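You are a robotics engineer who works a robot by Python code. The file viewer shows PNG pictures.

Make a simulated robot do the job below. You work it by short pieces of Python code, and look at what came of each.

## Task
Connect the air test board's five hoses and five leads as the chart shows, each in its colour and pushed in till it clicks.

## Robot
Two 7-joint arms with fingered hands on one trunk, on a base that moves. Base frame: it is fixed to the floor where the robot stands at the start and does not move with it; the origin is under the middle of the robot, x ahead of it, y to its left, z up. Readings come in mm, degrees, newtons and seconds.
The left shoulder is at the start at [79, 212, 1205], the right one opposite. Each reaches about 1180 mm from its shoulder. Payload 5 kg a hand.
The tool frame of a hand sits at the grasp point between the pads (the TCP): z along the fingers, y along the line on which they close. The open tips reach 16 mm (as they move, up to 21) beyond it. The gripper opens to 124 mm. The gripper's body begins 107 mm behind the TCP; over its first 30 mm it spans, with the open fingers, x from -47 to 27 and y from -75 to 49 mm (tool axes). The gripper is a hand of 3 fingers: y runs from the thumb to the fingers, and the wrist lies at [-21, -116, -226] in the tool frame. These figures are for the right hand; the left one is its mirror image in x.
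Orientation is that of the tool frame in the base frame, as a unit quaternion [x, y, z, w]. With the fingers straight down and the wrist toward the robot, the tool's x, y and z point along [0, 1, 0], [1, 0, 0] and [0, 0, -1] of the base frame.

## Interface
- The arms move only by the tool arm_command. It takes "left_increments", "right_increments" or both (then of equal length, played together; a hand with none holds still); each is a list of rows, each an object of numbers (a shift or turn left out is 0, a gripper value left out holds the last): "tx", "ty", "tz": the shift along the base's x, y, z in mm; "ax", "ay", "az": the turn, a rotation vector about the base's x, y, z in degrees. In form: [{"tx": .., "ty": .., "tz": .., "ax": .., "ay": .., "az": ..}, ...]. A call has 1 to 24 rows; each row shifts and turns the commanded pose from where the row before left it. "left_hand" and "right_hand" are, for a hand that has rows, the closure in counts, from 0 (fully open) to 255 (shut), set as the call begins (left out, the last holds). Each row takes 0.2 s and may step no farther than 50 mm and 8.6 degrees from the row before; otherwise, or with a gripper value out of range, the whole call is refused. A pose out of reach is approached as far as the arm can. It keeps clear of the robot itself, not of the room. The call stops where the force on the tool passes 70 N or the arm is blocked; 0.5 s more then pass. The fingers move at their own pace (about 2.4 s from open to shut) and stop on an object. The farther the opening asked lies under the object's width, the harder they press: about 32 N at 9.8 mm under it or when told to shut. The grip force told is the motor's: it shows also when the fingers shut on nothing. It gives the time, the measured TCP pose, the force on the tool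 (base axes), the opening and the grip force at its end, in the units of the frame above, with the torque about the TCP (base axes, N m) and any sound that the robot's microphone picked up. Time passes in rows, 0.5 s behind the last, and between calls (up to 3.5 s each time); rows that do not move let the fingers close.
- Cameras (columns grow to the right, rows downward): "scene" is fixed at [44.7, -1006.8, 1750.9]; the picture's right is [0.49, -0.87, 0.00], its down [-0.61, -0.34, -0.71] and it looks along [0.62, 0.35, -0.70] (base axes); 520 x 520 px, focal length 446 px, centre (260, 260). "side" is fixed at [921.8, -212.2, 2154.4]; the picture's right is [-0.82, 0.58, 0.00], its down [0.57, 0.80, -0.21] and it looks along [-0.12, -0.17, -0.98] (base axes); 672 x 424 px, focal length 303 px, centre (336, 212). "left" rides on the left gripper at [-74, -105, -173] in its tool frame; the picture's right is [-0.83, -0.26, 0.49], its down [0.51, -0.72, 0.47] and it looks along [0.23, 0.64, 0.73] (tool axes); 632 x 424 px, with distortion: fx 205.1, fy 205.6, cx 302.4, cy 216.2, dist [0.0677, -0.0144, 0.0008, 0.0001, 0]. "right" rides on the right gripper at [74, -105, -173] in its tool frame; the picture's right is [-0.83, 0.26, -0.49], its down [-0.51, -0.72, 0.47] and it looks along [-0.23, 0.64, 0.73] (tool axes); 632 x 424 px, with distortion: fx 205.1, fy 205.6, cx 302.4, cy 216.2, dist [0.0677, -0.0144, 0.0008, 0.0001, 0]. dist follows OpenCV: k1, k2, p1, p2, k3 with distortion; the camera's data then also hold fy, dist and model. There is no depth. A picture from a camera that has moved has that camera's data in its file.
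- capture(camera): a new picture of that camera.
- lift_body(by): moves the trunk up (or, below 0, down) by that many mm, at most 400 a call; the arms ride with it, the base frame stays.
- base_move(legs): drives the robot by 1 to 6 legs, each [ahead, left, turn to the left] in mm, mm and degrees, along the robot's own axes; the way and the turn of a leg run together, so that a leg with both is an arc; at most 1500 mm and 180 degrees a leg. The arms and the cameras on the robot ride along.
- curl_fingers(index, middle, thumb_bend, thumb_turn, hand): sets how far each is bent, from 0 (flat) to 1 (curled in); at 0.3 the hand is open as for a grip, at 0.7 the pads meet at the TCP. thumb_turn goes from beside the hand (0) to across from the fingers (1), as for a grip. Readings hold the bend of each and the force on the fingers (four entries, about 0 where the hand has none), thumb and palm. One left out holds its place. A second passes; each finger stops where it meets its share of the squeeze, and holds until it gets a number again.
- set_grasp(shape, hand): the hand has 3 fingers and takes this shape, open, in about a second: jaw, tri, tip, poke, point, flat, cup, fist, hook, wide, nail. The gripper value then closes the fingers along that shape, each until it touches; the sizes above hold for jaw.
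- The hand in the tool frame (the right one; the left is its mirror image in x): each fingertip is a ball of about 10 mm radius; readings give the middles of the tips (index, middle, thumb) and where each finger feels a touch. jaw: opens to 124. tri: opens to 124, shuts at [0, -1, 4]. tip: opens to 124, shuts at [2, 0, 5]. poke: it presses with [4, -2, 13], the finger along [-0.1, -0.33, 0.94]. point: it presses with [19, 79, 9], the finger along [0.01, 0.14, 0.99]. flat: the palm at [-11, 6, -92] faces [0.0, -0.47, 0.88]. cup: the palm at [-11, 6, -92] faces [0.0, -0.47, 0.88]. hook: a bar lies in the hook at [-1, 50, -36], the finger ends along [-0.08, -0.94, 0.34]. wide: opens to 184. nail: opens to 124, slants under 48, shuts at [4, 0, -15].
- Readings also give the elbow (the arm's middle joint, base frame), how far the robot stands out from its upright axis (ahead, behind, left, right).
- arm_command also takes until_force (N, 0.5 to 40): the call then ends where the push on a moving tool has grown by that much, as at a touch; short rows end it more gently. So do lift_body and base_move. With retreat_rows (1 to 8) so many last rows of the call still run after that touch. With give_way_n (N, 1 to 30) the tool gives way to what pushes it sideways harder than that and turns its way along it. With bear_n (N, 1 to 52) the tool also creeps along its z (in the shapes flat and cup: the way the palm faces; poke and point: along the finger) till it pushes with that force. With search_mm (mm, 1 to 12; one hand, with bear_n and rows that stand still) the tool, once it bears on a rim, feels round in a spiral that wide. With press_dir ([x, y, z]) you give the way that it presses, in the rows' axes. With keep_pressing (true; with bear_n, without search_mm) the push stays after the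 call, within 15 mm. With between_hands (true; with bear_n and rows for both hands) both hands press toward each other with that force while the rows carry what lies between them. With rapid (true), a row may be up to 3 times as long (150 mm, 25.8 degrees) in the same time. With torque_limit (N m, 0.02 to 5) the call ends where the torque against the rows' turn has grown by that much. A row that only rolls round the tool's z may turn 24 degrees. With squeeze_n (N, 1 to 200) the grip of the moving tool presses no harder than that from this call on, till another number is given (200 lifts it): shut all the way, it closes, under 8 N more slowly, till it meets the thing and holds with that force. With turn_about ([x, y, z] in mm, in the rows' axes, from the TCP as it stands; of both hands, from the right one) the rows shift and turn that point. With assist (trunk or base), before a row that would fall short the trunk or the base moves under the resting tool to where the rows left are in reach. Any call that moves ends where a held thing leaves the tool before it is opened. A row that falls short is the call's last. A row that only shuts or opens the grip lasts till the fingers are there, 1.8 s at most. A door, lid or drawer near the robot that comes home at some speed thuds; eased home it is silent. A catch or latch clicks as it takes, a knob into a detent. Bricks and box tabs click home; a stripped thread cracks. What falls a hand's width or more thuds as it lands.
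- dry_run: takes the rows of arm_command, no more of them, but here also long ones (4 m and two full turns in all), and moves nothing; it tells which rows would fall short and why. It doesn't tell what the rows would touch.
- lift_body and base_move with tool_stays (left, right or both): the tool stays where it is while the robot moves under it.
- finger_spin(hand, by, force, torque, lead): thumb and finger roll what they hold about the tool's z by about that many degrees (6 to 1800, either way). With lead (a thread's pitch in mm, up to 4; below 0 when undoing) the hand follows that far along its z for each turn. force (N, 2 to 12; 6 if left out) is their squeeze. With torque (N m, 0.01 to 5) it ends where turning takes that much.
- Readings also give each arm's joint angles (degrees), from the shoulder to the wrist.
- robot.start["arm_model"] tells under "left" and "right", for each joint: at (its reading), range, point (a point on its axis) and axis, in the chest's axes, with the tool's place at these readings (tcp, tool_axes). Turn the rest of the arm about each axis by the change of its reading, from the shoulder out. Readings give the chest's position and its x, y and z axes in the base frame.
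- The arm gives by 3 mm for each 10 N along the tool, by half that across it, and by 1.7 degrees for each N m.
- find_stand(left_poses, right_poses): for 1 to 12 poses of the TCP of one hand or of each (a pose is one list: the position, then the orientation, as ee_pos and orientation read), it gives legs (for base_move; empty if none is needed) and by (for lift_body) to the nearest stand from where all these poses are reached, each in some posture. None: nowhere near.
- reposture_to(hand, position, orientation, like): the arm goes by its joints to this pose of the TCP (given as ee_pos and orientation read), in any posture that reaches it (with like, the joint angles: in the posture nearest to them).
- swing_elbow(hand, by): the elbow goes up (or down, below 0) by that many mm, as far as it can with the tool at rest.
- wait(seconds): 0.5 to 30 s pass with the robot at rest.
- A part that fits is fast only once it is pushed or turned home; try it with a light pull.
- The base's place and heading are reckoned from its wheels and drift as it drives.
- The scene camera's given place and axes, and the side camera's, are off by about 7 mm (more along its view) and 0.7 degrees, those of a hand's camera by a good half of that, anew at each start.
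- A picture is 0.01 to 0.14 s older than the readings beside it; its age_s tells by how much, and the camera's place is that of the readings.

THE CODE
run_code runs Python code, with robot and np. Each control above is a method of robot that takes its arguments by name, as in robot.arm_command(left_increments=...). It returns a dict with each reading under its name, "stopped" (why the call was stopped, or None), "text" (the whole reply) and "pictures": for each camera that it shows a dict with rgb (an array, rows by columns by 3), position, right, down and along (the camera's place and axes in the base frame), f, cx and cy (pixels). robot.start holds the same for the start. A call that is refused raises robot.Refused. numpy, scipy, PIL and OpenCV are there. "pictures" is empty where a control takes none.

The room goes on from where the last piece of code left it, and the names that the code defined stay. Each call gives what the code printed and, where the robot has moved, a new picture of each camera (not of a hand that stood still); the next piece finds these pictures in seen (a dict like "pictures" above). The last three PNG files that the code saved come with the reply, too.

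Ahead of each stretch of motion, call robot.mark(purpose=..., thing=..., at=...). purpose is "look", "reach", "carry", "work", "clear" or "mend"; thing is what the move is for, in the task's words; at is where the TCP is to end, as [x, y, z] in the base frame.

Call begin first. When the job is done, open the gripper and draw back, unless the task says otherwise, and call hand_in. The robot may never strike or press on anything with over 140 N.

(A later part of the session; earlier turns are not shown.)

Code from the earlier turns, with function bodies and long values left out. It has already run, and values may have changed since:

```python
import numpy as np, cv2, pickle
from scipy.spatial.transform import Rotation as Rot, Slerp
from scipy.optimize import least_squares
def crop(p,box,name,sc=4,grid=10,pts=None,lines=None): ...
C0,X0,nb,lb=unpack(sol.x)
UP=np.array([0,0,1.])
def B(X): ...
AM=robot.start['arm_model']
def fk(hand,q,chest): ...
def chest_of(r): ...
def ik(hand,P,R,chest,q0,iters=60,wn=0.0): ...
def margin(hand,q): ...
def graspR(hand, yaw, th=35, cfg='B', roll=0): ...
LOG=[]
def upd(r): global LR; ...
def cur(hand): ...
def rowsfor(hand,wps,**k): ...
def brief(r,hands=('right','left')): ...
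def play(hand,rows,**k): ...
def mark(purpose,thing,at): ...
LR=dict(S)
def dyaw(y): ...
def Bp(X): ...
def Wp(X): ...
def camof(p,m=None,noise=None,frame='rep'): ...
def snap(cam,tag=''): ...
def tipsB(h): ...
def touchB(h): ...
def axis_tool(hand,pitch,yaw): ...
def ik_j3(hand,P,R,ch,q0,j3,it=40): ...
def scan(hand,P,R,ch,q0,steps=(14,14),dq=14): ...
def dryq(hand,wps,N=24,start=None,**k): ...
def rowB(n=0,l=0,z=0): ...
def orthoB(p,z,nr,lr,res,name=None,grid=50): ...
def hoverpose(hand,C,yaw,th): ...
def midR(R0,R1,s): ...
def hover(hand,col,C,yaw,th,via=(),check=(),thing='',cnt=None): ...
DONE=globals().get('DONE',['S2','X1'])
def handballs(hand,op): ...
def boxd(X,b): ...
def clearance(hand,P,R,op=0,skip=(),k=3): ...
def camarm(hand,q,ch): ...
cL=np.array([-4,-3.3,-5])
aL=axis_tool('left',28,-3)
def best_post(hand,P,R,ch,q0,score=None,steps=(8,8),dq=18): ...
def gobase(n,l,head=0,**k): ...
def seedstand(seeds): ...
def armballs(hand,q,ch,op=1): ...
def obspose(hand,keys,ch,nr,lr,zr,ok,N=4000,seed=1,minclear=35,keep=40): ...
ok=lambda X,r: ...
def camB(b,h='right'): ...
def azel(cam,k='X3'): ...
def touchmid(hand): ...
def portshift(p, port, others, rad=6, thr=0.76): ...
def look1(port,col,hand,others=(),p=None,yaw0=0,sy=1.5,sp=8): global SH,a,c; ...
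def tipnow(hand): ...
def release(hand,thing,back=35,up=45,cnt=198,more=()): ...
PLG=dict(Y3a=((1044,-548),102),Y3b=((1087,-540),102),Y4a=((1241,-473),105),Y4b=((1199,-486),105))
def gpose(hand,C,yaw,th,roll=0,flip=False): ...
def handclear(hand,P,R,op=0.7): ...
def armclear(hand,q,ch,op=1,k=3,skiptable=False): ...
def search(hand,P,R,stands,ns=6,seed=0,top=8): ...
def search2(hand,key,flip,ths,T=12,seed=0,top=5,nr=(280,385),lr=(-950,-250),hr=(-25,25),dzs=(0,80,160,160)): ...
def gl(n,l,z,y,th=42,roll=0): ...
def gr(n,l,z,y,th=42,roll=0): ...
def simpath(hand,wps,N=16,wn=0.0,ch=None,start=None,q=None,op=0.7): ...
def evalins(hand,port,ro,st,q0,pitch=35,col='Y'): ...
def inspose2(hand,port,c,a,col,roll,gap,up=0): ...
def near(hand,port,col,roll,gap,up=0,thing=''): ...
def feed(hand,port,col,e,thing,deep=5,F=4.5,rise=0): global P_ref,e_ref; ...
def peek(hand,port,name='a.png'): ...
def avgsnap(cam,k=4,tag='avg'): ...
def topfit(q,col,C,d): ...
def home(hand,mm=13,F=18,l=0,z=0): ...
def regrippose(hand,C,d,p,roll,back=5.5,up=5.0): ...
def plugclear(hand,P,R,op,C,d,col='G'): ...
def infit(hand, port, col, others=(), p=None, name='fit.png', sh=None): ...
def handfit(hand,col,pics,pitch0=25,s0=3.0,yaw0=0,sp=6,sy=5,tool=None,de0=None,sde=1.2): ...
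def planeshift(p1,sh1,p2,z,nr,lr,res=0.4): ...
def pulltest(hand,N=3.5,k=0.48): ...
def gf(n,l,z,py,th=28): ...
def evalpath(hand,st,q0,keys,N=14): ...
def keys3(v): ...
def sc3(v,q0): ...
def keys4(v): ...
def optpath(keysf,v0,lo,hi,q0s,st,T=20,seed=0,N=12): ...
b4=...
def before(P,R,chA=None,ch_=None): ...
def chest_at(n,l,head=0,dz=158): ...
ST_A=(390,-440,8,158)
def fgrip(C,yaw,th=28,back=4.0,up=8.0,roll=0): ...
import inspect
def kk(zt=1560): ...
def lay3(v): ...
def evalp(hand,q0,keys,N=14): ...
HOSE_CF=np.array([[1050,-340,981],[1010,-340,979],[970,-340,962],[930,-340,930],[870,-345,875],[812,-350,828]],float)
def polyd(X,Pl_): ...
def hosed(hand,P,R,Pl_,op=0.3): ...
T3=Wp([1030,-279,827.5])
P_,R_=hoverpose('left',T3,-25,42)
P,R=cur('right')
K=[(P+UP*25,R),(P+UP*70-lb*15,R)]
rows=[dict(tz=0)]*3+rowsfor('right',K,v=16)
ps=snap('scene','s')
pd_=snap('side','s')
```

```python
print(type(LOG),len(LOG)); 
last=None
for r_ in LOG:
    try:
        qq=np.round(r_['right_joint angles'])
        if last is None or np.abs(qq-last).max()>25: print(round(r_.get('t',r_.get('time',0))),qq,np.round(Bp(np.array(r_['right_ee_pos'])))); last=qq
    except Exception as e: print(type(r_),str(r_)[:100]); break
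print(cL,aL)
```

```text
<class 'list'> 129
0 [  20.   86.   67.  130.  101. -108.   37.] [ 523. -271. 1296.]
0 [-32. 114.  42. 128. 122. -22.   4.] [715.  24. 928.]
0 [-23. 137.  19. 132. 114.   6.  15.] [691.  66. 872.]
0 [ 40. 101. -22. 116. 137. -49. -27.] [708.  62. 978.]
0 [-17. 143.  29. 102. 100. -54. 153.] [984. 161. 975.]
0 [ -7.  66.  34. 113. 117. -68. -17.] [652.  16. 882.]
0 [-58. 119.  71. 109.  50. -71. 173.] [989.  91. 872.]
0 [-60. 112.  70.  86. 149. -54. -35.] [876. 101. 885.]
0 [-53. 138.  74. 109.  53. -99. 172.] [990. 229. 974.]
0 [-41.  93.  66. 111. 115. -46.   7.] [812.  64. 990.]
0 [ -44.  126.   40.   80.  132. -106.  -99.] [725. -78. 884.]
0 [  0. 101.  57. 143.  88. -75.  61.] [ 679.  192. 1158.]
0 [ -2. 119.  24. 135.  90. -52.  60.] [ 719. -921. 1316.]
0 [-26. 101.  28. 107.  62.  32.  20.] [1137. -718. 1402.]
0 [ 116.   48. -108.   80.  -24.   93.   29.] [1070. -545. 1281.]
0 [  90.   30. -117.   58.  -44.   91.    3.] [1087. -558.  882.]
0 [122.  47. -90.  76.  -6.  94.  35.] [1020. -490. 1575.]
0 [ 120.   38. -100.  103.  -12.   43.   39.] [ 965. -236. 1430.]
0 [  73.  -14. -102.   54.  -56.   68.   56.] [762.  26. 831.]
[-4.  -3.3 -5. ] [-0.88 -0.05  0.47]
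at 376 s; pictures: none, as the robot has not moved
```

```python
C4=Wp([1202,-486,827.5])
def bestq(hand,P,R,ch_,seeds,top=3):
    out=[]
    def sc(q):
        cl=armclear(hand,q,ch_,0.5,1,True)[0]; ca=camarm(hand,q,ch_); return min(cl[0],3*margin(hand,q),99 if ca[0]<-20 else (ca[1]-70)*2)
    for q0 in seeds:
        q,e=ik(hand,P,R,ch_,np.array(q0,float),60,0.0)
        if e<1:
            s_,q2,el=best_post(hand,P,R,ch_,q,sc,(5,5),10); out.append((round(s_),np.round(q2).tolist(),np.round(el).tolist(),armclear(hand,q2,ch_,0.5,2,True)))
    return sorted(out,key=lambda t:-t[0])[:top]
seeds=[[111,41,-128,78,-127,-7,-91],[111,41,-128,78,53,7,89],[90,30,-100,50,-40,-30,-160],[90,30,-100,50,100,-30,30]]
for st in ((393,-446,8,158),(393,-550,8,158),(380,-660,12,158),(380,-660,0,158)):
    for yw,th in ((102,40),(95,40),(105,30)):
        P_,R_=gpose('right',C4,yw,th); print(st,yw,th)
        for o in bestq('right',P_,R_,chest_at(*st),seeds,2): print('    ',o)
```

```text
(393, -446, 8, 158) 102 40
     (20, [92.0, 31.0, -139.0, 69.0, -115.0, -15.0, -91.0], [874.0, -827.0, 1309.0], [(20, 'chart', 'fore210'), (46, 'table', 'palm')])
     (20, [92.0, 31.0, -139.0, 69.0, 65.0, 15.0, 89.0], [874.0, -827.0, 1309.0], [(20, 'chart', 'fore160'), (46, 'table', 'palm')])
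(393, -446, 8, 158) 95 40
     (-17, [83.0, 39.0, -118.0, 73.0, -74.0, -1.0, -143.0], [840.0, -879.0, 1259.0], [(-17, 'chart', 'fore210'), (43, 'plate', 'thumb')])
     (-21, [81.0, 40.0, -115.0, 73.0, -130.0, 1.0, -89.0], [834.0, -884.0, 1249.0], [(-21, 'chart', 'fore210'), (43, 'plate', 'thumb')])
(393, -446, 8, 158) 105 30
     (26, [95.0, 31.0, -138.0, 71.0, -123.0, -6.0, -91.0], [878.0, -822.0, 1325.0], [(27, 'chart', 'fore160'), (46, 'plate', 'cam')])
     (25, [95.0, 31.0, -139.0, 71.0, 57.0, 6.0, 90.0], [878.0, -822.0, 1325.0], [(27, 'chart', 'fore160'), (46, 'plate', 'cam')])
(393, -550, 8, 158) 102 40
     (27, [91.0, 24.0, -136.0, 68.0, -98.0, -10.0, -105.0], [891.0, -870.0, 1297.0], [(27, 'chart', 'fore210'), (46, 'table', 'palm')])
     (27, [91.0, 24.0, -136.0, 68.0, 82.0, 10.0, 75.0], [891.0, -870.0, 1297.0], [(27, 'chart', 'fore210'), (46, 'table', 'palm')])
(393, -550, 8, 158) 95 40
     (16, [93.0, 23.0, -141.0, 72.0, -53.0, -13.0, -142.0], [896.0, -861.0, 1314.0], [(16, 'chart', 'fore160'), (43, 'plate', 'thumb')])
     (-10, [79.0, 32.0, -111.0, 72.0, -153.0, 7.0, -65.0], [856.0, -928.0, 1229.0], [(-10, 'chart', 'fore210'), (43, 'plate', 'thumb')])
(393, -550, 8, 158) 105 30
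     (33, [93.0, 23.0, -136.0, 69.0, -52.0, -2.0, -157.0], [895.0, -863.0, 1313.0], [(33, 'chart', 'fore160'), (46, 'plate', 'cam')])
     (31, [91.0, 25.0, -131.0, 69.0, -139.0, 1.0, -74.0], [891.0, -874.0, 1301.0], [(31, 'chart', 'fore160'), (46, 'plate', 'cam')])
(380, -660, 12, 158) 102 40
     (25, [86.0, 21.0, -126.0, 63.0, -63.0, -3.0, -143.0], [895.0, -920.0, 1263.0], [(25, 'chart', 'fore210'), (46, 'table', 'palm')])
     (20, [83.0, 23.0, -119.0, 63.0, -144.0, 2.0, -67.0], [888.0, -935.0, 1243.0], [(20, 'chart', 'fore210'), (46, 'table', 'palm')])
(380, -660, 12, 158) 95 40
     (21, [92.0, 17.0, -140.0, 67.0, -33.0, -13.0, -156.0], [906.0, -887.0, 1304.0], [(21, 'chart', 'fore160'), (43, 'plate', 'thumb')])
     (2, [79.0, 25.0, -111.0, 67.0, 24.0, -12.0, 122.0], [878.0, -953.0, 1221.0], [(2, 'chart', 'fore210'), (43, 'plate', 'thumb')])
(380, -660, 12, 158) 105 30
     (36, [90.0, 18.0, -131.0, 64.0, -138.0, 5.0, -70.0], [903.0, -897.0, 1292.0], [(36, 'chart', 'fore160'), (46, 'plate', 'cam')])
     (36, [90.0, 18.0, -131.0, 64.0, 42.0, -5.0, 110.0], [903.0, -897.0, 1292.0], [(36, 'chart', 'fore160'), (46, 'plate', 'cam')])
(380, -660, 0, 158) 102 40
     (8, [89.0, 1.0, -142.0, 51.0, -115.0, -11.0, -77.0], [856.0, -861.0, 1275.0], [(8, 'chart', 'fore210'), (46, 'table', 'palm')])
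     (8, [89.0, 1.0, -142.0, 51.0, 65.0, 11.0, 103.0], [856.0, -861.0, 1275.0], [(8, 'chart', 'fore210'), (46, 'table', 'palm')])
(380, -660, 0, 158) 95 40
     (-2, [89.0, 3.0, -136.0, 56.0, -51.0, -6.0, -141.0], [856.0, -879.0, 1273.0], [(-2, 'chart', 'fore210'), (43, 'plate', 'thumb')])
     (-15, [82.0, 8.0, -120.0, 56.0, 40.0, -5.0, 112.0], [843.0, -913.0, 1231.0], [(-15, 'chart', 'fore210'), (43, 'plate', 'thumb')])
(380, -660, 0, 158) 105 30
     (14, [88.0, 2.0, -133.0, 52.0, -41.0, 5.0, -166.0], [856.0, -870.0, 1273.0], [(14, 'chart', 'fore210'), (46, 'plate', 'cam')])
     (11, [87.0, 4.0, -129.0, 52.0, 124.0, -7.0, 26.0], [854.0, -878.0, 1265.0], [(11, 'chart', 'fore210'), (46, 'plate', 'cam')])
at 376 s; pictures: none, as the robot has not moved
```

```python
def atj3(hand,P,R,ch_,q0,j3s=(-135,-125,-115,-105)):
    out=[]; q=np.array(q0,float); q,e=ik(hand,P,R,ch_,q,60,0.0)
    for j3 in j3s:
        q_=ik_j3(hand,P,R,ch_,q,j3); q_=q_[0] if isinstance(q_,tuple) else q_
        p_,Rt,pts,axs=fk(hand,q_,ch_); cl=armclear(hand,q_,ch_,0.5,1,True)[0]
        out.append((j3,cl[0],cl[1][:3]+'/'+cl[2],round(q_[5]),round(q_[1]),round(np.linalg.norm(p_-P)))); q=q_
    return out
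for st in ((393,-446,8,158),(393,-560,12,158),(380,-660,15,158)):
    print(st)
    for yw,th in ((105,20),(115,20),(115,30),(115,40),(122,30),(115,10)):
        P_,R_=gpose('right',C4,yw,th,-5); print('  ',yw,th,atj3('right',P_,R_,chest_at(*st),[95,31,-138,71,-123,-6,-91]))
```

```text
(393, -446, 8, 158)
   105 20 [(-135, 12, 'cha/fore160', 9, 32, 0), (-125, 3, 'cha/fore160', 11, 36, 0), (-115, -5, 'cha/fore160', 14, 38, 0), (-105, -20, 'cha/fore210', 17, 40, 0)]
   115 20 [(-135, 26, 'cha/fore160', -3, 32, 0), (-125, 19, 'cha/fore160', -4, 35, 0), (-115, 7, 'cha/fore210', -9, 37, 0), (-105, -7, 'cha/fore210', -14, 39, 0)]
   115 30 [(-135, 30, 'cha/fore210', -15, 32, 0), (-125, 18, 'cha/fore210', -13, 35, 0), (-115, 6, 'cha/fore210', -13, 37, 0), (-105, -5, 'cha/fore210', -15, 38, 0)]
   115 40 [(-135, 25, 'cha/fore210', -27, 31, 0), (-125, 17, 'cha/fore210', -25, 33, 0), (-115, 8, 'cha/fore210', -24, 35, 0), (-105, -5, 'cha/fore260', -24, 37, 0)]
   122 30 [(-135, 39, 'cha/fore210', -23, 30, 0), (-125, 28, 'cha/fore210', -21, 33, 0), (-115, 18, 'cha/fore210', -22, 35, 0), (-105, 9, 'cha/fore210', -23, 36, 0)]
   115 10 [(-135, 22, 'cha/fore160', 9, 31, 0), (-125, 13, 'cha/fore160', 13, 34, 0), (-115, 4, 'cha/fore160', 17, 37, 0), (-105, -9, 'cha/fore210', 21, 39, 0)]
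(393, -560, 12, 158)
   105 20 [(-135, 25, 'pla/cam', 16, 27, 0), (-125, 19, 'cha/fore160', 17, 30, 0), (-115, 12, 'cha/fore160', 20, 33, 0), (-105, 0, 'cha/fore210', 23, 35, 0)]
   115 20 [(-135, 41, 'cha/fore160', 5, 27, 0), (-125, 34, 'cha/fore160', 7, 30, 0), (-115, 26, 'cha/fore210', 12, 33, 0), (-105, 13, 'cha/fore210', 16, 34, 0)]
   115 30 [(-135, 46, 'cha/fore160', -9, 27, 0), (-125, 37, 'cha/fore210', -5, 31, 0), (-115, 27, 'cha/fore210', -6, 33, 0), (-105, 17, 'cha/fore210', -10, 35, 0)]
   115 40 [(-135, 41, 'wal/palm', -20, 27, 0), (-125, 37, 'cha/fore210', -17, 30, 0), (-115, 29, 'cha/fore210', -15, 32, 0), (-105, 12, 'cha/fore310', -15, 34, 0)]
   122 30 [(-135, 42, 'wal/palm', -15, 26, 0), (-125, 42, 'wal/palm', -14, 29, 0), (-115, 38, 'cha/fore210', -14, 32, 0), (-105, 28, 'cha/fore310', -17, 33, 0)]
   115 10 [(-135, 22, 'pla/cam', 15, 25, 0), (-125, 22, 'pla/cam', 19, 29, 0), (-115, 20, 'cha/fore160', 22, 32, 0), (-105, 9, 'cha/fore210', 26, 33, 0)]
(380, -660, 15, 158)
   105 20 [(-135, 24, 'pla/cam', 17, 20, 0), (-125, 23, 'cha/fore160', 20, 23, 0), (-115, 18, 'cha/fore160', 23, 26, 0), (-105, 9, 'cha/fore210', 26, 28, 0)]
   115 20 [(-135, 42, 'pla/cam', 6, 20, 0), (-125, 39, 'cha/fore160', 10, 23, 0), (-115, 32, 'cha/fore210', 14, 26, 0), (-105, 22, 'cha/fore210', 18, 28, 0)]
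   115 30 [(-135, 47, 'wal/palm', -6, 21, 0), (-125, 42, 'cha/fore210', -2, 24, 0), (-115, 34, 'cha/fore210', -5, 26, 0), (-105, 26, 'cha/fore210', -10, 28, 0)]
   115 40 [(-135, 41, 'wal/palm', -17, 21, 0), (-125, 41, 'wal/palm', -14, 24, 0), (-115, 37, 'cha/fore210', -12, 26, 0), (-105, 19, 'cha/fore', -12, 28, 0)]
   122 30 [(-135, 42, 'wal/palm', -13, 20, 0), (-125, 42, 'wal/palm', -11, 23, 0), (-115, 42, 'wal/palm', -12, 25, 0), (-105, 33, 'cha/fore', -15, 27, 0)]
   115 10 [(-135, 22, 'pla/cam', 17, 18, 0), (-125, 22, 'pla/cam', 21, 22, 0), (-115, 22, 'pla/cam', 25, 24, 0), (-105, 17, 'cha/fore210', 28, 26, 0)]
at 376 s; pictures: none, as the robot has not moved
```

```python
ST4=(380,-660,15,158)
def keys4(v): return [gpose('right',C4,115,30,-5),gr(1195,-510,960,115,30),gr(1160,-580,1260,v[0],v[1]),gr(1060,-560,1550,v[2],v[3]),gr(985,-400,1590,v[4],v[5]),gr(900,-220,1420,v[6],v[7]),gr(790,-200,1230,v[8],v[9]),gr(680,-215,835,v[10],35)]
lo=[60,25,50,45,50,50,50,45,50,30,60]; hi=[150,70,170,90,170,90,170,85,170,70,150]
q0s=[[90,24,-125,64,-100,-2,-95],[90,24,-125,64,80,2,85],[90,24,-125,64,-20,-2,-170],[90,24,-125,64,160,-2,5]]
b4=optpath(keys4,[115,45,115,65,110,70,110,62,110,48,110],lo,hi,q0s,ST4,T=40,N=16)
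for q_ in b4[4]: print(np.round(q_))
```

```text
-14 [ 94.  59. 139.  52. 170.  83. 129.  64. 154.  59. 117.] [  83.   26. -117.   63.  -64.    4. -164.] ([680.0, -215.0, 835.0], [103.0, -23.0, -147.0, 103.0, 6.0, -52.0, -172.0], (157, 'chart', 'fore160'), (-30, 103))
[  83.   26. -117.   63.  -64.    4. -164.]
[  83.   26. -117.   63.  -64.    4. -164.]
[ 101.   29. -131.   76.  -61.    6. -153.]
[ 113.   35. -135.   87.  -58.    3. -144.]
[ 125.   40. -141.   98.  -52.   -3. -136.]
[ 134.   47. -141.  104.  -48.   -2. -132.]
[ 122.   54. -110.   98.  -46.   29. -146.]
[ 122.   49.  -98.   87.  -36.   52. -158.]
[ 119.   39.  -90.   74.  -23.   67. -165.]
[ 113.   27.  -85.   64.  -10.   76. -167.]
[ 110.   24.  -86.   72.  -11.   62. -166.]
[ 116.   25.  -98.   90.  -21.   30. -157.]
[ 122.   19. -110.   98.  -27.   10. -151.]
[ 109.   17. -104.   97.  -32.   17. -161.]
[ 108.   13. -113.  100.  -37.    8. -161.]
[ 118.   -1. -134.  107.  -31.  -19. -154.]
[ 118.  -18. -146.  108.  -13.  -38. -155.]
[ 103.  -23. -147.  103.    6.  -52. -172.]
at 376 s; pictures: none, as the robot has not moved
```

```python
qL0=LR['left_joint angles']; print(qL0)
for st in ((393,-446,8,158),ST4,(380,-660,8,158),(330,-520,0,158),(300,-480,0,158),(300,-560,0,158),(260,-500,0,158)):
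    print(st)
    for port,ro in (('X4',0),('X5',0)):
        print('   ',port,evalins('left',port,ro,st,[39,50,-2,58,97,-90,-150],pitch=30))
    P_,R_=gpose('left',T3,-25,42); print('    pickT3',bestq('left',P_,R_,chest_at(*st),[qL0,[39,50,-2,58,97,-90,-150]],1))
```

```text
[38.7, 50.1, -2.4, 57.8, 97.1, -108.6, -39.0]
(393, -446, 8, 158)
    X4 (0, [103.0, 32.0, -140.0, 105.0, 42.0, -77.0, -172.0], [756.0, 49.0, 1386.0])
    X5 (5, [104.0, 24.0, -142.0, 105.0, 48.0, -77.0, -167.0], [791.0, -6.0, 1399.0])
    pickT3 [(24, [5.0, -10.0, -9.0, 106.0, -31.0, -54.0, 82.0], [393.0, -322.0, 903.0], [(24, 'hub', 'index'), (24, 'table', 'fore210')])]
(380, -660, 15, 158)
    X4 (-8, [109.0, 33.0, -153.0, 91.0, 41.0, -53.0, -180.0], [668.0, -115.0, 1422.0])
    X5 (-5, [108.0, 30.0, -151.0, 94.0, 42.0, -58.0, -177.0], [686.0, -134.0, 1421.0])
    pickT3 [(24, [15.0, 19.0, -17.0, 99.0, -7.0, -53.0, 90.0], [390.0, -294.0, 927.0], [(24, 'hub', 'index'), (36, 'table', 'fore210')])]
(380, -660, 8, 158)
    X4 (-8, [109.0, 43.0, -153.0, 95.0, 38.0, -57.0, -180.0], [672.0, -91.0, 1417.0])
    X5 (-5, [109.0, 40.0, -151.0, 98.0, 39.0, -61.0, -177.0], [693.0, -110.0, 1416.0])
    pickT3 [(24, [10.0, 21.0, -10.0, 102.0, -7.0, -54.0, 92.0], [390.0, -281.0, 928.0], [(24, 'hub', 'index'), (37, 'table', 'fore210')])]
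(330, -520, 0, 158)
    X4 (-3, [108.0, 40.0, -149.0, 98.0, 44.0, -66.0, -175.0], [716.0, -17.0, 1410.0])
    X5 (0, [107.0, 36.0, -147.0, 100.0, 46.0, -70.0, -172.0], [738.0, -49.0, 1408.0])
    pickT3 [(24, [11.0, 11.0, -10.0, 102.0, -21.0, -60.0, 97.0], [401.0, -225.0, 908.0], [(24, 'hub', 'index'), (26, 'table', 'fore210')])]
(300, -480, 0, 158)
    X4 (-2, [107.0, 34.0, -148.0, 95.0, 48.0, -66.0, -174.0], [715.0, -20.0, 1411.0])
    X5 (0, [106.0, 30.0, -147.0, 95.0, 51.0, -69.0, -172.0], [734.0, -54.0, 1409.0])
    pickT3 [(24, [15.0, 8.0, -13.0, 98.0, -24.0, -61.0, 99.0], [403.0, -211.0, 909.0], [(24, 'hub', 'index'), (27, 'table', 'fore210')])]
(300, -560, 0, 158)
    X4 (-6, [108.0, 40.0, -151.0, 92.0, 45.0, -61.0, -178.0], [685.0, -57.0, 1412.0])
    X5 (-4, [107.0, 36.0, -149.0, 94.0, 47.0, -64.0, -176.0], [706.0, -85.0, 1411.0])
    pickT3 [(24, [14.0, 15.0, -10.0, 98.0, -17.0, -58.0, 98.0], [397.0, -233.0, 919.0], [(24, 'hub', 'index'), (32, 'table', 'fore210')])]
(260, -500, 0, 158)
    X4 (-6, [107.0, 32.0, -150.0, 88.0, 52.0, -61.0, -178.0], [684.0, -55.0, 1411.0])
    X5 (-4, [106.0, 27.0, -149.0, 88.0, 54.0, -64.0, -176.0], [701.0, -88.0, 1410.0])
    pickT3 [(24, [20.0, 10.0, -13.0, 92.0, -22.0, -59.0, 100.0], [401.0, -215.0, 921.0], [(24, 'hub', 'index'), (32, 'table', 'fore210')])]
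at 376 s; pictures: none, as the robot has not moved
```

```python
for st in ((393,-446,8,158),ST4,(380,-660,8,158),(330,-520,0,158),(300,-480,0,158),(300,-560,0,158),(260,-500,0,158)):
    print(st)
    for port,ro in (('X4',0),('X5',0)):
        print('   ',port,evalins('left',port,ro,st,[10,30,-10,95,10,-70,100],pitch=30))
last=None
for r_ in LOG:
    qq=np.round(r_['left_joint angles'])
    if last is None or np.abs(qq-last).max()>20: print(qq,np.round(Bp(np.array(r_['left_ee_pos']))),np.round(Bp(np.r_[r_['robot x, y, heading'][:2],0])) if 'robot x, y, heading' in r_ else '',np.round(Bp(np.array(r_['left_elbow'])))); last=qq
```

```text
(393, -446, 8, 158)
    X4 (23, [20.0, 12.0, -17.0, 105.0, -26.0, -91.0, 103.0], [491.0, -131.0, 923.0])
    X5 (21, [20.0, 8.0, -20.0, 105.0, -30.0, -94.0, 105.0], [498.0, -162.0, 919.0])
(380, -660, 15, 158)
    X4 (38, [53.0, 48.0, -65.0, 91.0, 15.0, -77.0, 134.0], [495.0, -67.0, 1147.0])
    X5 (34, [26.0, 17.0, -13.0, 94.0, -16.0, -81.0, 96.0], [475.0, -285.0, 950.0])
(380, -660, 8, 158)
    X4 (38, [22.0, 17.0, 3.0, 95.0, -16.0, -77.0, 89.0], [485.0, -291.0, 941.0])
    X5 (35, [21.0, 14.0, -0.0, 98.0, -20.0, -80.0, 91.0], [483.0, -319.0, 932.0])
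(330, -520, 0, 158)
    X4 (31, [21.0, 12.0, 0.0, 98.0, -25.0, -84.0, 96.0], [481.0, -208.0, 929.0])
    X5 (28, [21.0, 9.0, -3.0, 100.0, -29.0, -87.0, 98.0], [483.0, -238.0, 924.0])
(300, -480, 0, 158)
    X4 (30, [25.0, 9.0, -2.0, 95.0, -28.0, -85.0, 98.0], [480.0, -195.0, 934.0])
    X5 (28, [25.0, 6.0, -5.0, 95.0, -32.0, -87.0, 100.0], [482.0, -225.0, 931.0])
(300, -560, 0, 158)
    X4 (34, [25.0, 14.0, 2.0, 93.0, -23.0, -81.0, 95.0], [477.0, -233.0, 943.0])
    X5 (31, [25.0, 11.0, -1.0, 94.0, -27.0, -84.0, 97.0], [479.0, -261.0, 936.0])
(260, -500, 0, 158)
    X4 (33, [29.0, 10.0, -1.0, 88.0, -28.0, -82.0, 98.0], [475.0, -211.0, 950.0])
    X5 (30, [29.0, 7.0, -4.0, 88.0, -31.0, -84.0, 100.0], [477.0, -240.0, 946.0])
[ 88. 105. -44. 141. 103. -56.   6.] [ 292.  478. 1089.] [-10.   3.   0.] [-243.  642. 1282.]
[ 89.  32. -49.  84.  78. -42.  14.] [1094.  471. 1008.] [182. 438.   0.] [ 618.  891. 1003.]
[ 67.  90. -35. 122. 129. -65. -17.] [ 658.  767. 1038.] [182. 438.   0.] [ 281. 1126. 1208.]
[ 53.  80. -45. 105. 132. -67. -40.] [ 691. -131.  822.] [ 231. -492.    0.] [ 365.  186. 1122.]
[ 49.  39.  -9. 109.  -1. -96. 108.] [993.  16. 875.] [ 231. -492.    0.] [457.  16. 864.]
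[ 21.  58.   9. 117.  86. -55.  25.] [ 828. -149.  883.] [ 231. -492.    0.] [296. 127. 953.]
[ 42.  45. -18. 137.  60. -67.  53.] [ 761. -418.  926.] [ 231. -492.    0.] [409.  50. 872.]
[ 12.  62.  52.  79. 110. -92.  28.] [ 668.   61. 1388.] [ 219. -669.    0.] [ 255.  -25. 1184.]
[ 23.  32.   4.  91.  -6. -76.  97.] [933. -45. 924.] [ 219. -669.    0.] [ 360. -206.  992.]
[ 36.  28.  -4.  70. -11. -72.  96.] [1013.  -41.  872.] [ 219. -669.    0.] [ 459. -236. 1021.]
[ 26.  23.  -2.  70. -50. -46. 140.] [1020.  -44.  873.] [ 219. -669.    0.] [ 397. -270.  970.]
[ 35.  27.  -4.  70. -17. -66.  98.] [1020.  -38.  872.] [ 219. -669.    0.] [ 449. -240. 1013.]
[ 31.  48.  -6.  57.  97. -63. -18.] [909. -86. 882.] [ 219. -669.    0.] [ 382. -108. 1092.]
[ 14.  46.  -6.  79.  93. -50.  -7.] [ 848. -218.  822.] [ 219. -669.    0.] [ 291. -120. 1047.]
[ 14.  46. -18. 112.  73. -52.  23.] [ 772. -491.  931.] [ 219. -669.    0.] [ 292. -123. 1041.]
[ 14.  61.  38.  94. 110. -75.  38.] [ 763.  -72. 1384.] [ 219. -669.    0.] [ 272.  -28. 1169.]
[ -1.  17.  16. 114. -10. -62.  93.] [ 793. -140.  886.] [ 219. -669.    0.] [ 187. -310.  921.]
[  36.   11.   -4.   96.   -9. -100.  106.] [ 991. -340.  972.] [ 219. -669.    0.] [ 473. -365.  976.]
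[  39.   50.   -2.   58.   97. -109.  -39.] [ 776.  -95. 1002.] [ 219. -669.    0.] [ 410.  -93. 1132.]
at 376 s; pictures: none, as the robot has not moved
```

```python
for st in ((300,-490,0,158),(250,-450,0,158),(250,-450,10,158)):
    for (n_,l_,yw) in ((690,-200,100),(690,-200,125),(760,-120,100)):
        P_,R_=gr(n_,l_,828,yw,35); ch_=chest_at(*st); q,e=ik('right',P_,R_,ch_,np.array([103,-15,-135,103,6,-52,-150.]),60,0.0)
        print(st,n_,l_,yw,round(e))
        for k,q_,el in scan('right',P_,R_,ch_,q,(8,8),16)[::2]: print('     ',np.round(q_),round(margin('right',q_)),np.round(el))
```

```text
(300, -490, 0, 158) 690 -200 100 14
      [  52.   16.  -96.  110.    0.  -60. -249.] -77 [ 630. -805. 1035.]
      [  68.   12. -113.  110.    1.  -60. -228.] -56 [ 713. -773. 1129.]
      [  83.    3. -129.  110.    2.  -59. -207.] -35 [ 766. -704. 1234.]
      [  96.  -10. -142.  110.    2.  -59. -184.] -12 [ 774. -603. 1332.]
      [ 106.  -25. -153.  110.    2.  -58. -161.] -6 [ 733. -486. 1406.]
      [ 114.  -43. -163.  110.    2.  -57. -137.] -20 [ 648. -374. 1441.]
      [ 120.  -61. -173.  110.    1.  -57. -113.] -38 [ 534. -286. 1431.]
      [ 121.  -78. -186.  110.    1.  -56.  -91.] -55 [ 418. -238. 1383.]
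(300, -490, 0, 158) 690 -200 125 33
      [  70.   16. -110.  105.   17.  -34. -258.] -86 [ 718. -803. 1148.]
      [  81.   10. -123.  105.    6.  -31. -235.] -63 [ 758. -762. 1222.]
      [  91.    3. -134.  105.   -7.  -31. -210.] -38 [ 780. -706. 1291.]
      [  99.   -6. -144.  105.  -18.  -34. -185.] -13 [ 781. -632. 1355.]
      [ 106.  -19. -155.  105.  -27.  -40. -161.] -8 [ 755. -536. 1411.]
      [ 113.  -35. -166.  105.  -30.  -49. -139.] -19 [ 693. -427. 1442.]
      [ 116.  -52. -179.  105.  -29.  -58. -118.] -32 [ 597. -327. 1432.]
      [ 111.  -68. -197.  105.  -25.  -67. -101.] -50 [ 498. -265. 1386.]
(300, -490, 0, 158) 760 -120 100 6
      [  56.    7.  -94.   96.    7.  -55. -251.] -79 [ 662. -725. 1052.]
      [  71.    3. -111.   96.    8.  -53. -230.] -58 [ 731. -697. 1151.]
      [  86.   -5. -127.   96.    9.  -50. -208.] -36 [ 766. -635. 1254.]
      [  97.  -16. -141.   96.    8.  -47. -184.] -12 [ 760. -549. 1345.]
      [ 107.  -30. -153.   96.    6.  -45. -160.] -7 [ 714. -452. 1409.]
      [ 114.  -45. -165.   96.    3.  -44. -136.] -22 [ 636. -360. 1436.]
      [ 118.  -60. -177.   96.   -1.  -43. -111.] -37 [ 540. -288. 1424.]
      [ 115.  -74. -194.   96.   -4.  -44.  -89.] -51 [ 451. -247. 1383.]
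(250, -450, 0, 158) 690 -200 100 30
      [  55.   21.  -95.  109.    4.  -54. -251.] -79 [ 592. -804. 1061.]
      [  71.   17. -113.  109.    2.  -53. -230.] -58 [ 667. -776. 1152.]
      [  85.    9. -129.  109.    0.  -53. -208.] -36 [ 718. -712. 1250.]
      [  97.   -3. -143.  109.   -2.  -53. -185.] -13 [ 733. -616. 1340.]
      [ 106.  -18. -155.  109.   -4.  -54. -161.] -8 [ 707. -500. 1409.]
      [ 113.  -35. -166.  109.   -5.  -56. -138.] -19 [ 639. -381. 1442.]
      [ 116.  -53. -178.  109.   -6.  -58. -115.] -31 [ 540. -281. 1431.]
      [ 112.  -70. -195.  109.   -5.  -59.  -94.] -48 [ 437. -220. 1386.]
(250, -450, 0, 158) 690 -200 125 23
      [  75.   19. -113.  103.   20.  -26. -258.] -86 [ 680. -789. 1186.]
      [  84.   14. -124.  103.    5.  -24. -234.] -62 [ 711. -754. 1246.]
      [  92.    8. -134.  103.  -10.  -24. -209.] -37 [ 729. -709. 1300.]
      [  99.    0. -143.  103.  -24.  -28. -185.] -13 [ 736. -649. 1353.]
      [ 105.  -11. -154.  103.  -34.  -35. -161.] -7 [ 725. -562. 1405.]
      [ 111.  -26. -167.  103.  -38.  -45. -139.] -20 [ 682. -451. 1439.]
      [ 113.  -43. -181.  103.  -37.  -57. -120.] -34 [ 605. -339. 1435.]
      [ 109.  -59. -198.  103.  -32.  -67. -104.] -51 [ 515. -260. 1392.]
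(250, -450, 0, 158) 760 -120 100 16
      [  59.   11.  -94.   95.   11.  -50. -253.] -81 [ 626. -719. 1074.]
      [  74.    7. -111.   95.   10.  -47. -231.] -59 [ 689. -694. 1169.]
      [  87.   -0. -127.   95.    8.  -44. -209.] -37 [ 723. -637. 1265.]
      [  98.  -11. -142.   95.    4.  -42. -185.] -13 [ 723. -554. 1348.]
      [ 106.  -24. -154.   95.    0.  -42. -160.] -7 [ 690. -459. 1407.]
      [ 112.  -38. -167.   95.   -4.  -42. -136.] -20 [ 626. -364. 1434.]
      [ 115.  -53. -180.   95.   -8.  -44. -112.] -33 [ 542. -282. 1424.]
      [ 110.  -67. -198.   95.  -10.  -46.  -91.] -51 [ 457. -229. 1384.]
(250, -450, 10, 158) 690 -200 100 37
      [  52.   29.  -91.  113.    1.  -57. -246.] -74 [ 628. -803. 1061.]
      [  69.   26. -110.  113.   -0.  -57. -227.] -55 [ 702. -770. 1147.]
      [  84.   18. -127.  113.   -1.  -57. -207.] -35 [ 753. -704. 1241.]
      [  96.    6. -143.  113.   -2.  -58. -185.] -13 [ 769. -606. 1332.]
      [ 105.  -10. -156.  113.   -3.  -59. -162.] -9 [ 741. -487. 1403.]
      [ 111.  -27. -168.  113.   -3.  -60. -139.] -21 [ 669. -367. 1438.]
      [ 113.  -46. -180.  113.   -3.  -61. -116.] -33 [ 564. -267. 1431.]
      [ 109.  -62. -197.  113.   -2.  -62.  -95.] -50 [ 453. -208. 1388.]
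(250, -450, 10, 158) 690 -200 125 54
      [  71.   29. -108.  107.   16.  -30. -257.] -85 [ 706. -795. 1170.]
      [  82.   25. -121.  107.    3.  -28. -234.] -62 [ 743. -758. 1234.]
      [  91.   18. -133.  107.  -10.  -29. -210.] -38 [ 765. -706. 1295.]
      [  99.    9. -145.  107.  -22.  -33. -186.] -14 [ 773. -635. 1355.]
      [ 106.   -3. -157.  107.  -31.  -40. -163.] -10 [ 758. -539. 1409.]
      [ 111.  -19. -170.  107.  -35.  -50. -141.] -23 [ 707. -424. 1441.]
      [ 112.  -37. -184.  107.  -33.  -60. -122.] -37 [ 622. -314. 1434.]
      [ 107.  -53. -201.  107.  -28.  -70. -105.] -54 [ 524. -239. 1388.]
(250, -450, 10, 158) 760 -120 100 21
      [  57.   19.  -90.   99.    7.  -53. -249.] -77 [ 660. -722. 1071.]
      [  72.   17. -108.   99.    7.  -51. -229.] -57 [ 724. -693. 1163.]
      [  86.   10. -126.   99.    6.  -49. -207.] -35 [ 759. -634. 1259.]
      [  98.   -1. -141.   99.    4.  -47. -185.] -13 [ 760. -548. 1346.]
      [ 106.  -15. -155.   99.    1.  -46. -161.] -8 [ 724. -448. 1409.]
      [ 111.  -30. -168.   99.   -2.  -46. -137.] -21 [ 654. -349. 1439.]
      [ 113.  -46. -182.   99.   -4.  -47. -113.] -35 [ 563. -266. 1430.]
      [ 109.  -60. -200.   99.   -6.  -49.  -92.] -53 [ 470. -214. 1389.]
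at 376 s; pictures: none, as the robot has not moved
```

```python
rg=np.array(AM['right']['range'],float)
def solvekey(hand,PBt,ch_,qprev,el_lo,el_hi,yawr=None,extra=None,w=1.0,qaim=None,wa=0.0,j6max=-12):
    at=axis_tool(hand,30,0); Pt_=Wp(PBt)
    def f(q):
        p,Rt,pts,axs=fk(hand,q,ch_); d=B(Rt@at); el=np.degrees(np.arcsin(d[2]))
        r_=[*(p-Pt_)/2,max(0,el_lo-el)/2,max(0,el-el_hi)/2,max(0,q[5]-j6max)/2]
        r_+=list(np.maximum(0,rg[:,0]+22-q)/2)+list(np.maximum(0,q-rg[:,1]+22)/2)+list(w*(q-qprev)/30)
        if qaim is not None: r_+=list(wa*(q-qaim)/30)
        cl=armclear(hand,q,ch_,0.3,3,True); r_+=[max(0,60-cl[0][0])/6]
        return np.array(r_)
    o=least_squares(f,np.array(qprev,float),diff_step=None,x_scale=10,max_nfev=40); q=o.x; p,Rt,pts,axs=fk(hand,q,ch_); d=B(Rt@at)
    print(np.round(Bp(p)),np.round(q),'plug el %.0f yaw %.0f'%(np.degrees(np.arcsin(d[2])),np.degrees(np.arctan2(d[1],d[0]))),'elbow',np.round(Bp(pts[3])),'wrist',np.round(Bp(pts[5])),armclear(hand,q,ch_,0.3,1,True),camarm(hand,q,ch_)); return q
ch4=chest_at(*ST4); P_,R_=gpose('right',C4,112,33,-5)
for s0 in ([90,24,-125,64,42,-5,110],[90,24,-125,64,90,-5,60]):
    qp,e=ik('right',P_,R_,ch4,np.array(s0,float),60,0.0); print(np.round(qp,1),e,armclear('right',qp,ch4,0.5,2,True))
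qaim=np.array([40,20,-60,105,0,-60,100.]); q=qp; QK=[]
for PBt,lo_,hi_ in (([1195,-510,960],-10,40),([1160,-580,1260],10,70),([1060,-560,1550],35,90),([985,-400,1590],40,90),([930,-250,1590],40,90)):
    q=solvekey('right',PBt,ch4,q,lo_,hi_,qaim=qaim,wa=0.3); QK.append(q)
```

```text
[  85.1   25.4 -122.    63.6   34.2    1.2  104.8] 0.0006549182171610017 [(35, 'chart', 'fore210'), (48, 'wall', 'palm')]
[  89.    22.8 -131.1   63.6   84.     5.6   62.3] 0.005822050416763437 [(43, 'chart', 'fore210'), (48, 'wall', 'palm')]
[1195. -510.  960.] [  98.   34. -121.   80.   79.  -12.   65.] plug el 2 yaw 110 elbow [ 905. -992. 1357.] wrist [1130. -680. 1137.] [(55, 'wall', 'palm')] (-52, 94)
[1160. -580. 1260.] [ 109.   56. -106.  103.   75.  -14.   69.] plug el 15 yaw 112 elbow [  821. -1157.  1422.] wrist [1069. -794. 1363.] [(105, 'wall', 'palm')] (-55, 92)
[1060. -560. 1550.] [114.  61. -87. 112.  79. -12.  81.] plug el 35 yaw 124 elbow [  791. -1188.  1449.] wrist [ 987. -804. 1550.] [(201, 'wall', 'palm')] (-55, 92)
[ 985. -400. 1590.] [110.  44. -80. 108.  77. -12.  88.] plug el 40 yaw 138 elbow [  870. -1069.  1457.] wrist [ 970. -654. 1576.] [(252, 'wall', 'palm')] (-56, 92)
[ 930. -250. 1590.] [107.  26. -76.  99.  71. -15.  91.] plug el 40 yaw 144 elbow [ 912. -927. 1452.] wrist [ 947. -504. 1579.] [(288, 'chart', 'elbow')] (-60, 89)
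at 376 s; pictures: none, as the robot has not moved
```

```python
cR=cL*[-1,1,1]
D0=list(DONE); DONE.append('X4')
for pt in (20,27,33):
    for ro in (5,15,25):
        a_=axis_tool('right',pt,0); P_,R_=inspose2('right','X5',cR,a_,'Y',ro,-10)
        print(pt,ro,clearance('right',P_,R_,0,skip=('X5',),k=4),'open',clearance('right',P_,R_,0.3,skip=('X5',),k=2))
for st in ((260,130,0,158),(260,200,0,158),(230,300,0,158),(220,450,0,158)):
    print(st,[evalins('right','X5',ro,st,[10,30,-10,95,10,-70,100],pitch=27) for ro in (15,25)])
DONE[:]=D0
```

```text
20 5 [(-13.6, 'valves', 'cam'), (5.3, 'hub', 'index'), (7.5, 'X4', 'thumb'), (18.6, 'clamp', 'index')] open [(-13.6, 'valves', 'cam'), (5.3, 'hub', 'index')]
20 15 [(-13.6, 'valves', 'cam'), (5.3, 'hub', 'index'), (15.0, 'X4', 'thumb'), (17.0, 'sol', 'cam')] open [(-13.6, 'valves', 'cam'), (5.4, 'hub', 'index')]
20 25 [(-13.6, 'valves', 'cam'), (5.3, 'hub', 'index'), (11.1, 'sol', 'cam'), (21.6, 'clamp', 'palm')] open [(-13.6, 'valves', 'cam'), (5.4, 'hub', 'index')]
27 5 [(6.5, 'X4', 'thumb'), (6.6, 'hub', 'index'), (9.8, 'valves', 'cam'), (27.6, 'clamp', 'index')] open [(5.3, 'X4', 'thumb'), (6.6, 'hub', 'index')]
27 15 [(6.6, 'hub', 'index'), (9.8, 'valves', 'cam'), (14.0, 'X4', 'thumb'), (30.4, 'clamp', 'index')] open [(6.6, 'hub', 'index'), (9.8, 'valves', 'cam')]
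27 25 [(6.6, 'hub', 'index'), (9.8, 'valves', 'cam'), (21.4, 'X4', 'thumb'), (26.9, 'sol', 'cam')] open [(6.6, 'hub', 'index'), (9.8, 'valves', 'cam')]
33 5 [(5.6, 'X4', 'thumb'), (7.5, 'hub', 'index'), (29.7, 'valves', 'cam'), (35.3, 'clamp', 'index')] open [(4.2, 'X4', 'thumb'), (7.5, 'hub', 'index')]
33 15 [(7.5, 'hub', 'index'), (12.9, 'X4', 'thumb'), (29.7, 'valves', 'cam'), (36.0, 'clamp', 'thumb')] open [(7.5, 'hub', 'index'), (12.0, 'X4', 'thumb')]
33 25 [(7.5, 'hub', 'index'), (20.3, 'X4', 'thumb'), (29.7, 'valves', 'cam'), (33.1, 'clamp', 'thumb')] open [(7.5, 'hub', 'index'), (19.7, 'X4', 'thumb')]
(260, 130, 0, 158) [(27, [54.0, 39.0, -60.0, 89.0, 25.0, -88.0, 144.0], [562.0, -362.0, 1118.0]), (30, [46.0, 38.0, -46.0, 89.0, 28.0, -85.0, 139.0], [533.0, -357.0, 1083.0])]
(260, 200, 0, 158) [(31, [53.0, 44.0, -58.0, 88.0, 27.0, -84.0, 141.0], [539.0, -326.0, 1132.0]), (34, [45.0, 43.0, -44.0, 88.0, 31.0, -81.0, 135.0], [513.0, -320.0, 1099.0])]
(230, 300, 0, 158) [(39, [55.0, 48.0, -58.0, 79.0, 32.0, -75.0, 133.0], [504.0, -249.0, 1157.0]), (42, [49.0, 46.0, -44.0, 77.0, 37.0, -73.0, 126.0], [486.0, -242.0, 1128.0])]
(220, 450, 0, 158) [(51, [58.0, 52.0, -59.0, 65.0, 39.0, -63.0, 121.0], [483.0, -124.0, 1186.0]), (55, [58.0, 53.0, -56.0, 62.0, 51.0, -60.0, 115.0], [481.0, -127.0, 1189.0])]
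at 376 s; pictures: none, as the robot has not moved
```

```python
P_,R_=gpose('right',C4,114,39,-5)
qp,e=ik('right',P_,R_,ch4,np.array([90,24,-125,64,70,-15,70.]),60,0.0); print(np.round(qp,1),e,armclear('right',qp,ch4,0.5,3,True),camarm('right',qp,ch4))
for k,q_,el in scan('right',P_,R_,ch4,qp,(3,3),12): print('     ',np.round(q_),armclear('right',q_,ch4,0.5,1,True),camarm('right',q_,ch4))
q=qp; QK=[]
for PBt,lo_,hi_ in (([1205,-530,900],-3,10),([1190,-560,1100],-3,30),([1150,-600,1330],0,70)):
    q=solvekey('right',PBt,ch4,q,lo_,hi_,qaim=qaim,wa=0.1,j6max=-22); QK.append(q)
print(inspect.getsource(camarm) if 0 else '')
qpark=QK[-1]; chN=chest_of(LR); Ppk,Rpk,_,_=fk('right',qpark,chN); print(Bp(Ppk))
P,R=cur('right'); o=simpath('right',[(Wp([790,-150,1150]),R)],N=4); q1=o[-1][2]
for s in np.linspace(0,1,9):
    q_=q1+(qpark-q1)*s; p_,Rt,pts,axs=fk('right',q_,chN); print(np.round(Bp(p_)),armclear('right',q_,chN,0.5,1,True),camarm('right',q_,chN))
```

```text
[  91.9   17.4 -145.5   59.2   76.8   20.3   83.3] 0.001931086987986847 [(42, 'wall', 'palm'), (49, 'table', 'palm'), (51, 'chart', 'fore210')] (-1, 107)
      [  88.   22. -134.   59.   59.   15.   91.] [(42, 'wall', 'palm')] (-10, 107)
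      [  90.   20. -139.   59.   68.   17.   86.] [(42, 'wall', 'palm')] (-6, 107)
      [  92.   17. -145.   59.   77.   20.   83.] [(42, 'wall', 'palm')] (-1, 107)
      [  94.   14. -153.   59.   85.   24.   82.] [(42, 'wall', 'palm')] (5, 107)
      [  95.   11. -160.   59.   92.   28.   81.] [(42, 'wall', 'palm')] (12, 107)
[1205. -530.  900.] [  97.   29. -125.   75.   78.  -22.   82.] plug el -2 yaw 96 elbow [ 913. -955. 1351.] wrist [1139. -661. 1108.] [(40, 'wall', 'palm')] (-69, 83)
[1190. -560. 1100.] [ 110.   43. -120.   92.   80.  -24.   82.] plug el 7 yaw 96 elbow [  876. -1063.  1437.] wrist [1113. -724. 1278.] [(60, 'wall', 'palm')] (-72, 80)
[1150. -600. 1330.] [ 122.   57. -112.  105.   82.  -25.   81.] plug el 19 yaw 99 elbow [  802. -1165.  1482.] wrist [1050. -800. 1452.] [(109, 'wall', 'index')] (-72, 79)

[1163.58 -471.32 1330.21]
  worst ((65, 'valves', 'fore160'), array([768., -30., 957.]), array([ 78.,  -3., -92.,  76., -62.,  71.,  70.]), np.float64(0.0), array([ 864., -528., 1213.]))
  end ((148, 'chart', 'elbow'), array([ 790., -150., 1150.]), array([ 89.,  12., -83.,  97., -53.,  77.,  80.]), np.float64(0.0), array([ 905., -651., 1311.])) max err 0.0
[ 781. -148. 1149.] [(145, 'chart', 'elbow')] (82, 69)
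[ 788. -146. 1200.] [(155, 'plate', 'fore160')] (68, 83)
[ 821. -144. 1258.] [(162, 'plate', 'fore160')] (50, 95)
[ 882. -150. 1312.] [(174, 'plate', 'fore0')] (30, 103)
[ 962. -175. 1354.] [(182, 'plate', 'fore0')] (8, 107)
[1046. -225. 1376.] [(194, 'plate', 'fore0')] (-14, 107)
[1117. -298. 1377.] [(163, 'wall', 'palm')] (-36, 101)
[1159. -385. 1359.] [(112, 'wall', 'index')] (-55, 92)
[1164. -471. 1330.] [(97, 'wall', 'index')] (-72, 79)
at 376 s; pictures: none, as the robot has not moved
```

```python
qpark=np.array([118,56,-112,104,80,-18,82.]); Ppk,Rpk,_,_=fk('right',qpark,chest_of(LR)); print(Bp(Ppk),armclear('right',qpark,chest_of(LR),0.5,2,True),Bp(fk('right',qpark,ch4)[0]),armclear('right',qpark,ch4,0.5,2,True))
mark('reach','yellow lead behind the board',Ppk)
P,R=cur('right'); q1=np.array([89,12,-83,97,-53,77,80.]); qm=q1+(qpark-q1)*0.25; Pm,Rm,_,_=fk('right',qm,chest_of(LR))
wps=[(Wp([785,-110,1090]),R),(Pm,Rm)]; print(dryq('right',wps))
r=play('right',rowsfor('right',wps,v=46,w=8))
try:
    r=upd(robot.reposture_to(hand='right',position=[float(x) for x in Ppk],orientation=[float(x) for x in Rot.from_matrix(Rpk).as_quat()],like=[float(x) for x in qpark])); brief(r)
except robot.Refused as ex: print('refused',ex)
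```

```text
[1172.7  -457.78 1308.6 ] [(88, 'wall', 'index'), (150, 'plate', 'thumb')] [1157.44 -585.45 1308.39] [(100, 'wall', 'index'), (194, 'plate', 'thumb')]
every row is in reach
stopped: None | t 378.7
  right B [ 830.63 -151.41 1247.3 ] F [ 0.12  0.26 -0.2 ] open 28.1 grip 0.1 q [82.2, 20.8, -72.5, 98.4, -39.1, 60.5, 95.0] el [ 905. -730. 1263.]
   ["right joints allow a turn about the tool's z of: [150.0, -290.0]"]
stopped: None | t 382.6
  right B [1184.01 -460.18 1309.5 ] F [-0.08 -0.35 -0.5 ] open 28.1 grip 0.0 q [113.7, 56.6, -106.4, 103.8, 79.1, -20.3, 81.1] el [ 775. -991. 1448.]
  left B [ 881.94  197.57 1004.2 ] F [ 0.56 -0.65  0.2 ] open 28.6 grip 0.3 q [38.7, 50.0, -2.4, 57.8, 97.1, -108.6, -39.0] el [ 518.  153. 1130.]
at 383 s; pictures: scene, right, side
```

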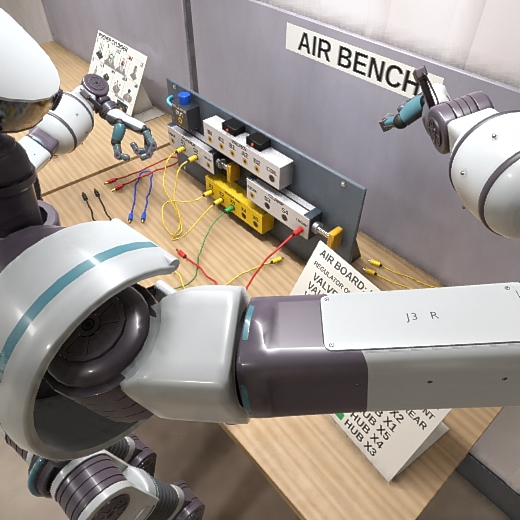

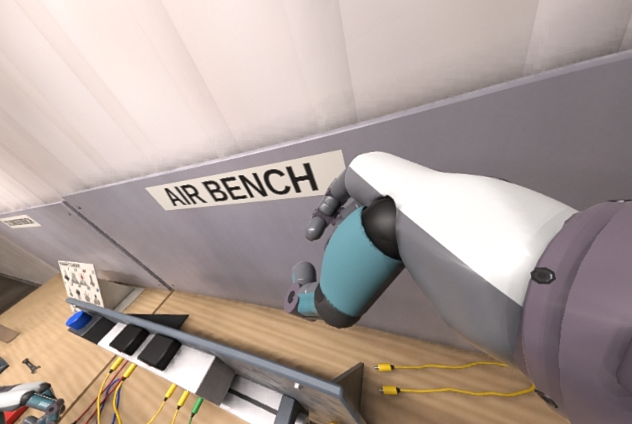

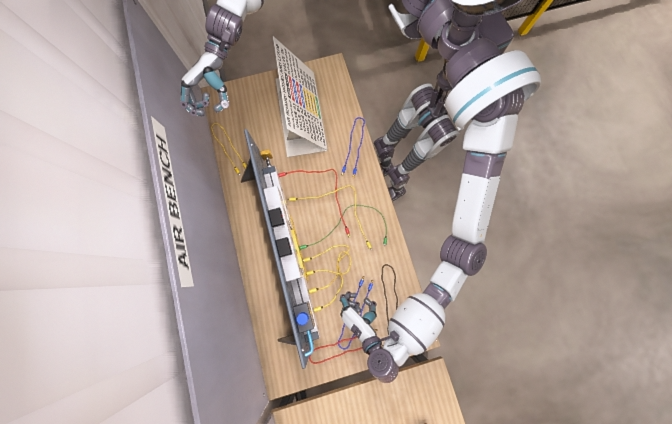

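```python
def grip2(hand,C,yaw,th,back=4.5,up=7.5,roll=0,side=0):
    R=graspR(hand,yaw,th,roll=roll); sx=1 if hand=='right' else -1; b=C-back*dyaw(yaw)+up*UP+side*np.cross(UP,dyaw(yaw)); return b-R@np.array([sx*4.3,-2.2,-14.8]),R
Cb=Wp([841,166,827.5])
for ro in (0,9):
    P_,R_=grip2('left',Cb,-126,42,roll=ro); print(ro,[np.round(Bp(P_+R_@np.array(t)),1) for t in ([-6.3,12.6,-13.3],[-2.7,-16.8,-16.1])],dryq('left',[(P_,R_)]))
    o=simpath('left',[(P_,R_)],N=6)
out=hover('left','B',Cb,-126,42,thing='blue hose plug (for PUSHER FRONT)')
```

```text
0 [array([854.2, 158.9, 835.2]), array([833. , 179.9, 834.9])] every row is in reach
  worst ((44, 'table', 'palm'), array([841., 163., 821.]), array([  30.,   44.,   -4.,   51.,   93., -100.,  -53.]), np.float64(0.0), array([ 490.,  119., 1070.]))
  end ((44, 'table', 'palm'), array([841., 163., 821.]), array([  30.,   44.,   -4.,   51.,   93., -100.,  -53.]), np.float64(0.0), array([ 490.,  119., 1070.])) max err 0.0
9 [array([854. , 159.1, 837.5]), array([833.2, 179.8, 832.6])] every row is in reach
  worst ((48, 'table', 'palm'), array([843., 162., 822.]), array([  30.,   43.,   -1.,   48.,   97., -101.,  -59.]), np.float64(0.0), array([ 491.,  113., 1063.]))
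  end ((48, 'table', 'palm'), array([843., 162., 822.]), array([  30.,   43.,   -1.,   48.,   97., -101.,  -59.]), np.float64(0.0), array([ 491.,  113., 1063.])) max err 0.0
every row is in reach
stopped: None | t 384.0
  left B [882.66 197.62 882.2 ] F [-0.7   0.17 -1.1 ] open 28.6 grip 0.0 q [40.4, 46.3, -9.3, 43.4, 94.2, -103.7, -53.1] el [ 545.  133. 1116.]
   ["left joints allow a turn about the tool's z of: [20.0, -190.0]"]
plug [1112.79  -83.25  827.5 ] 195.7 185
at 384 s; pictures: scene, left, side, a.png
```

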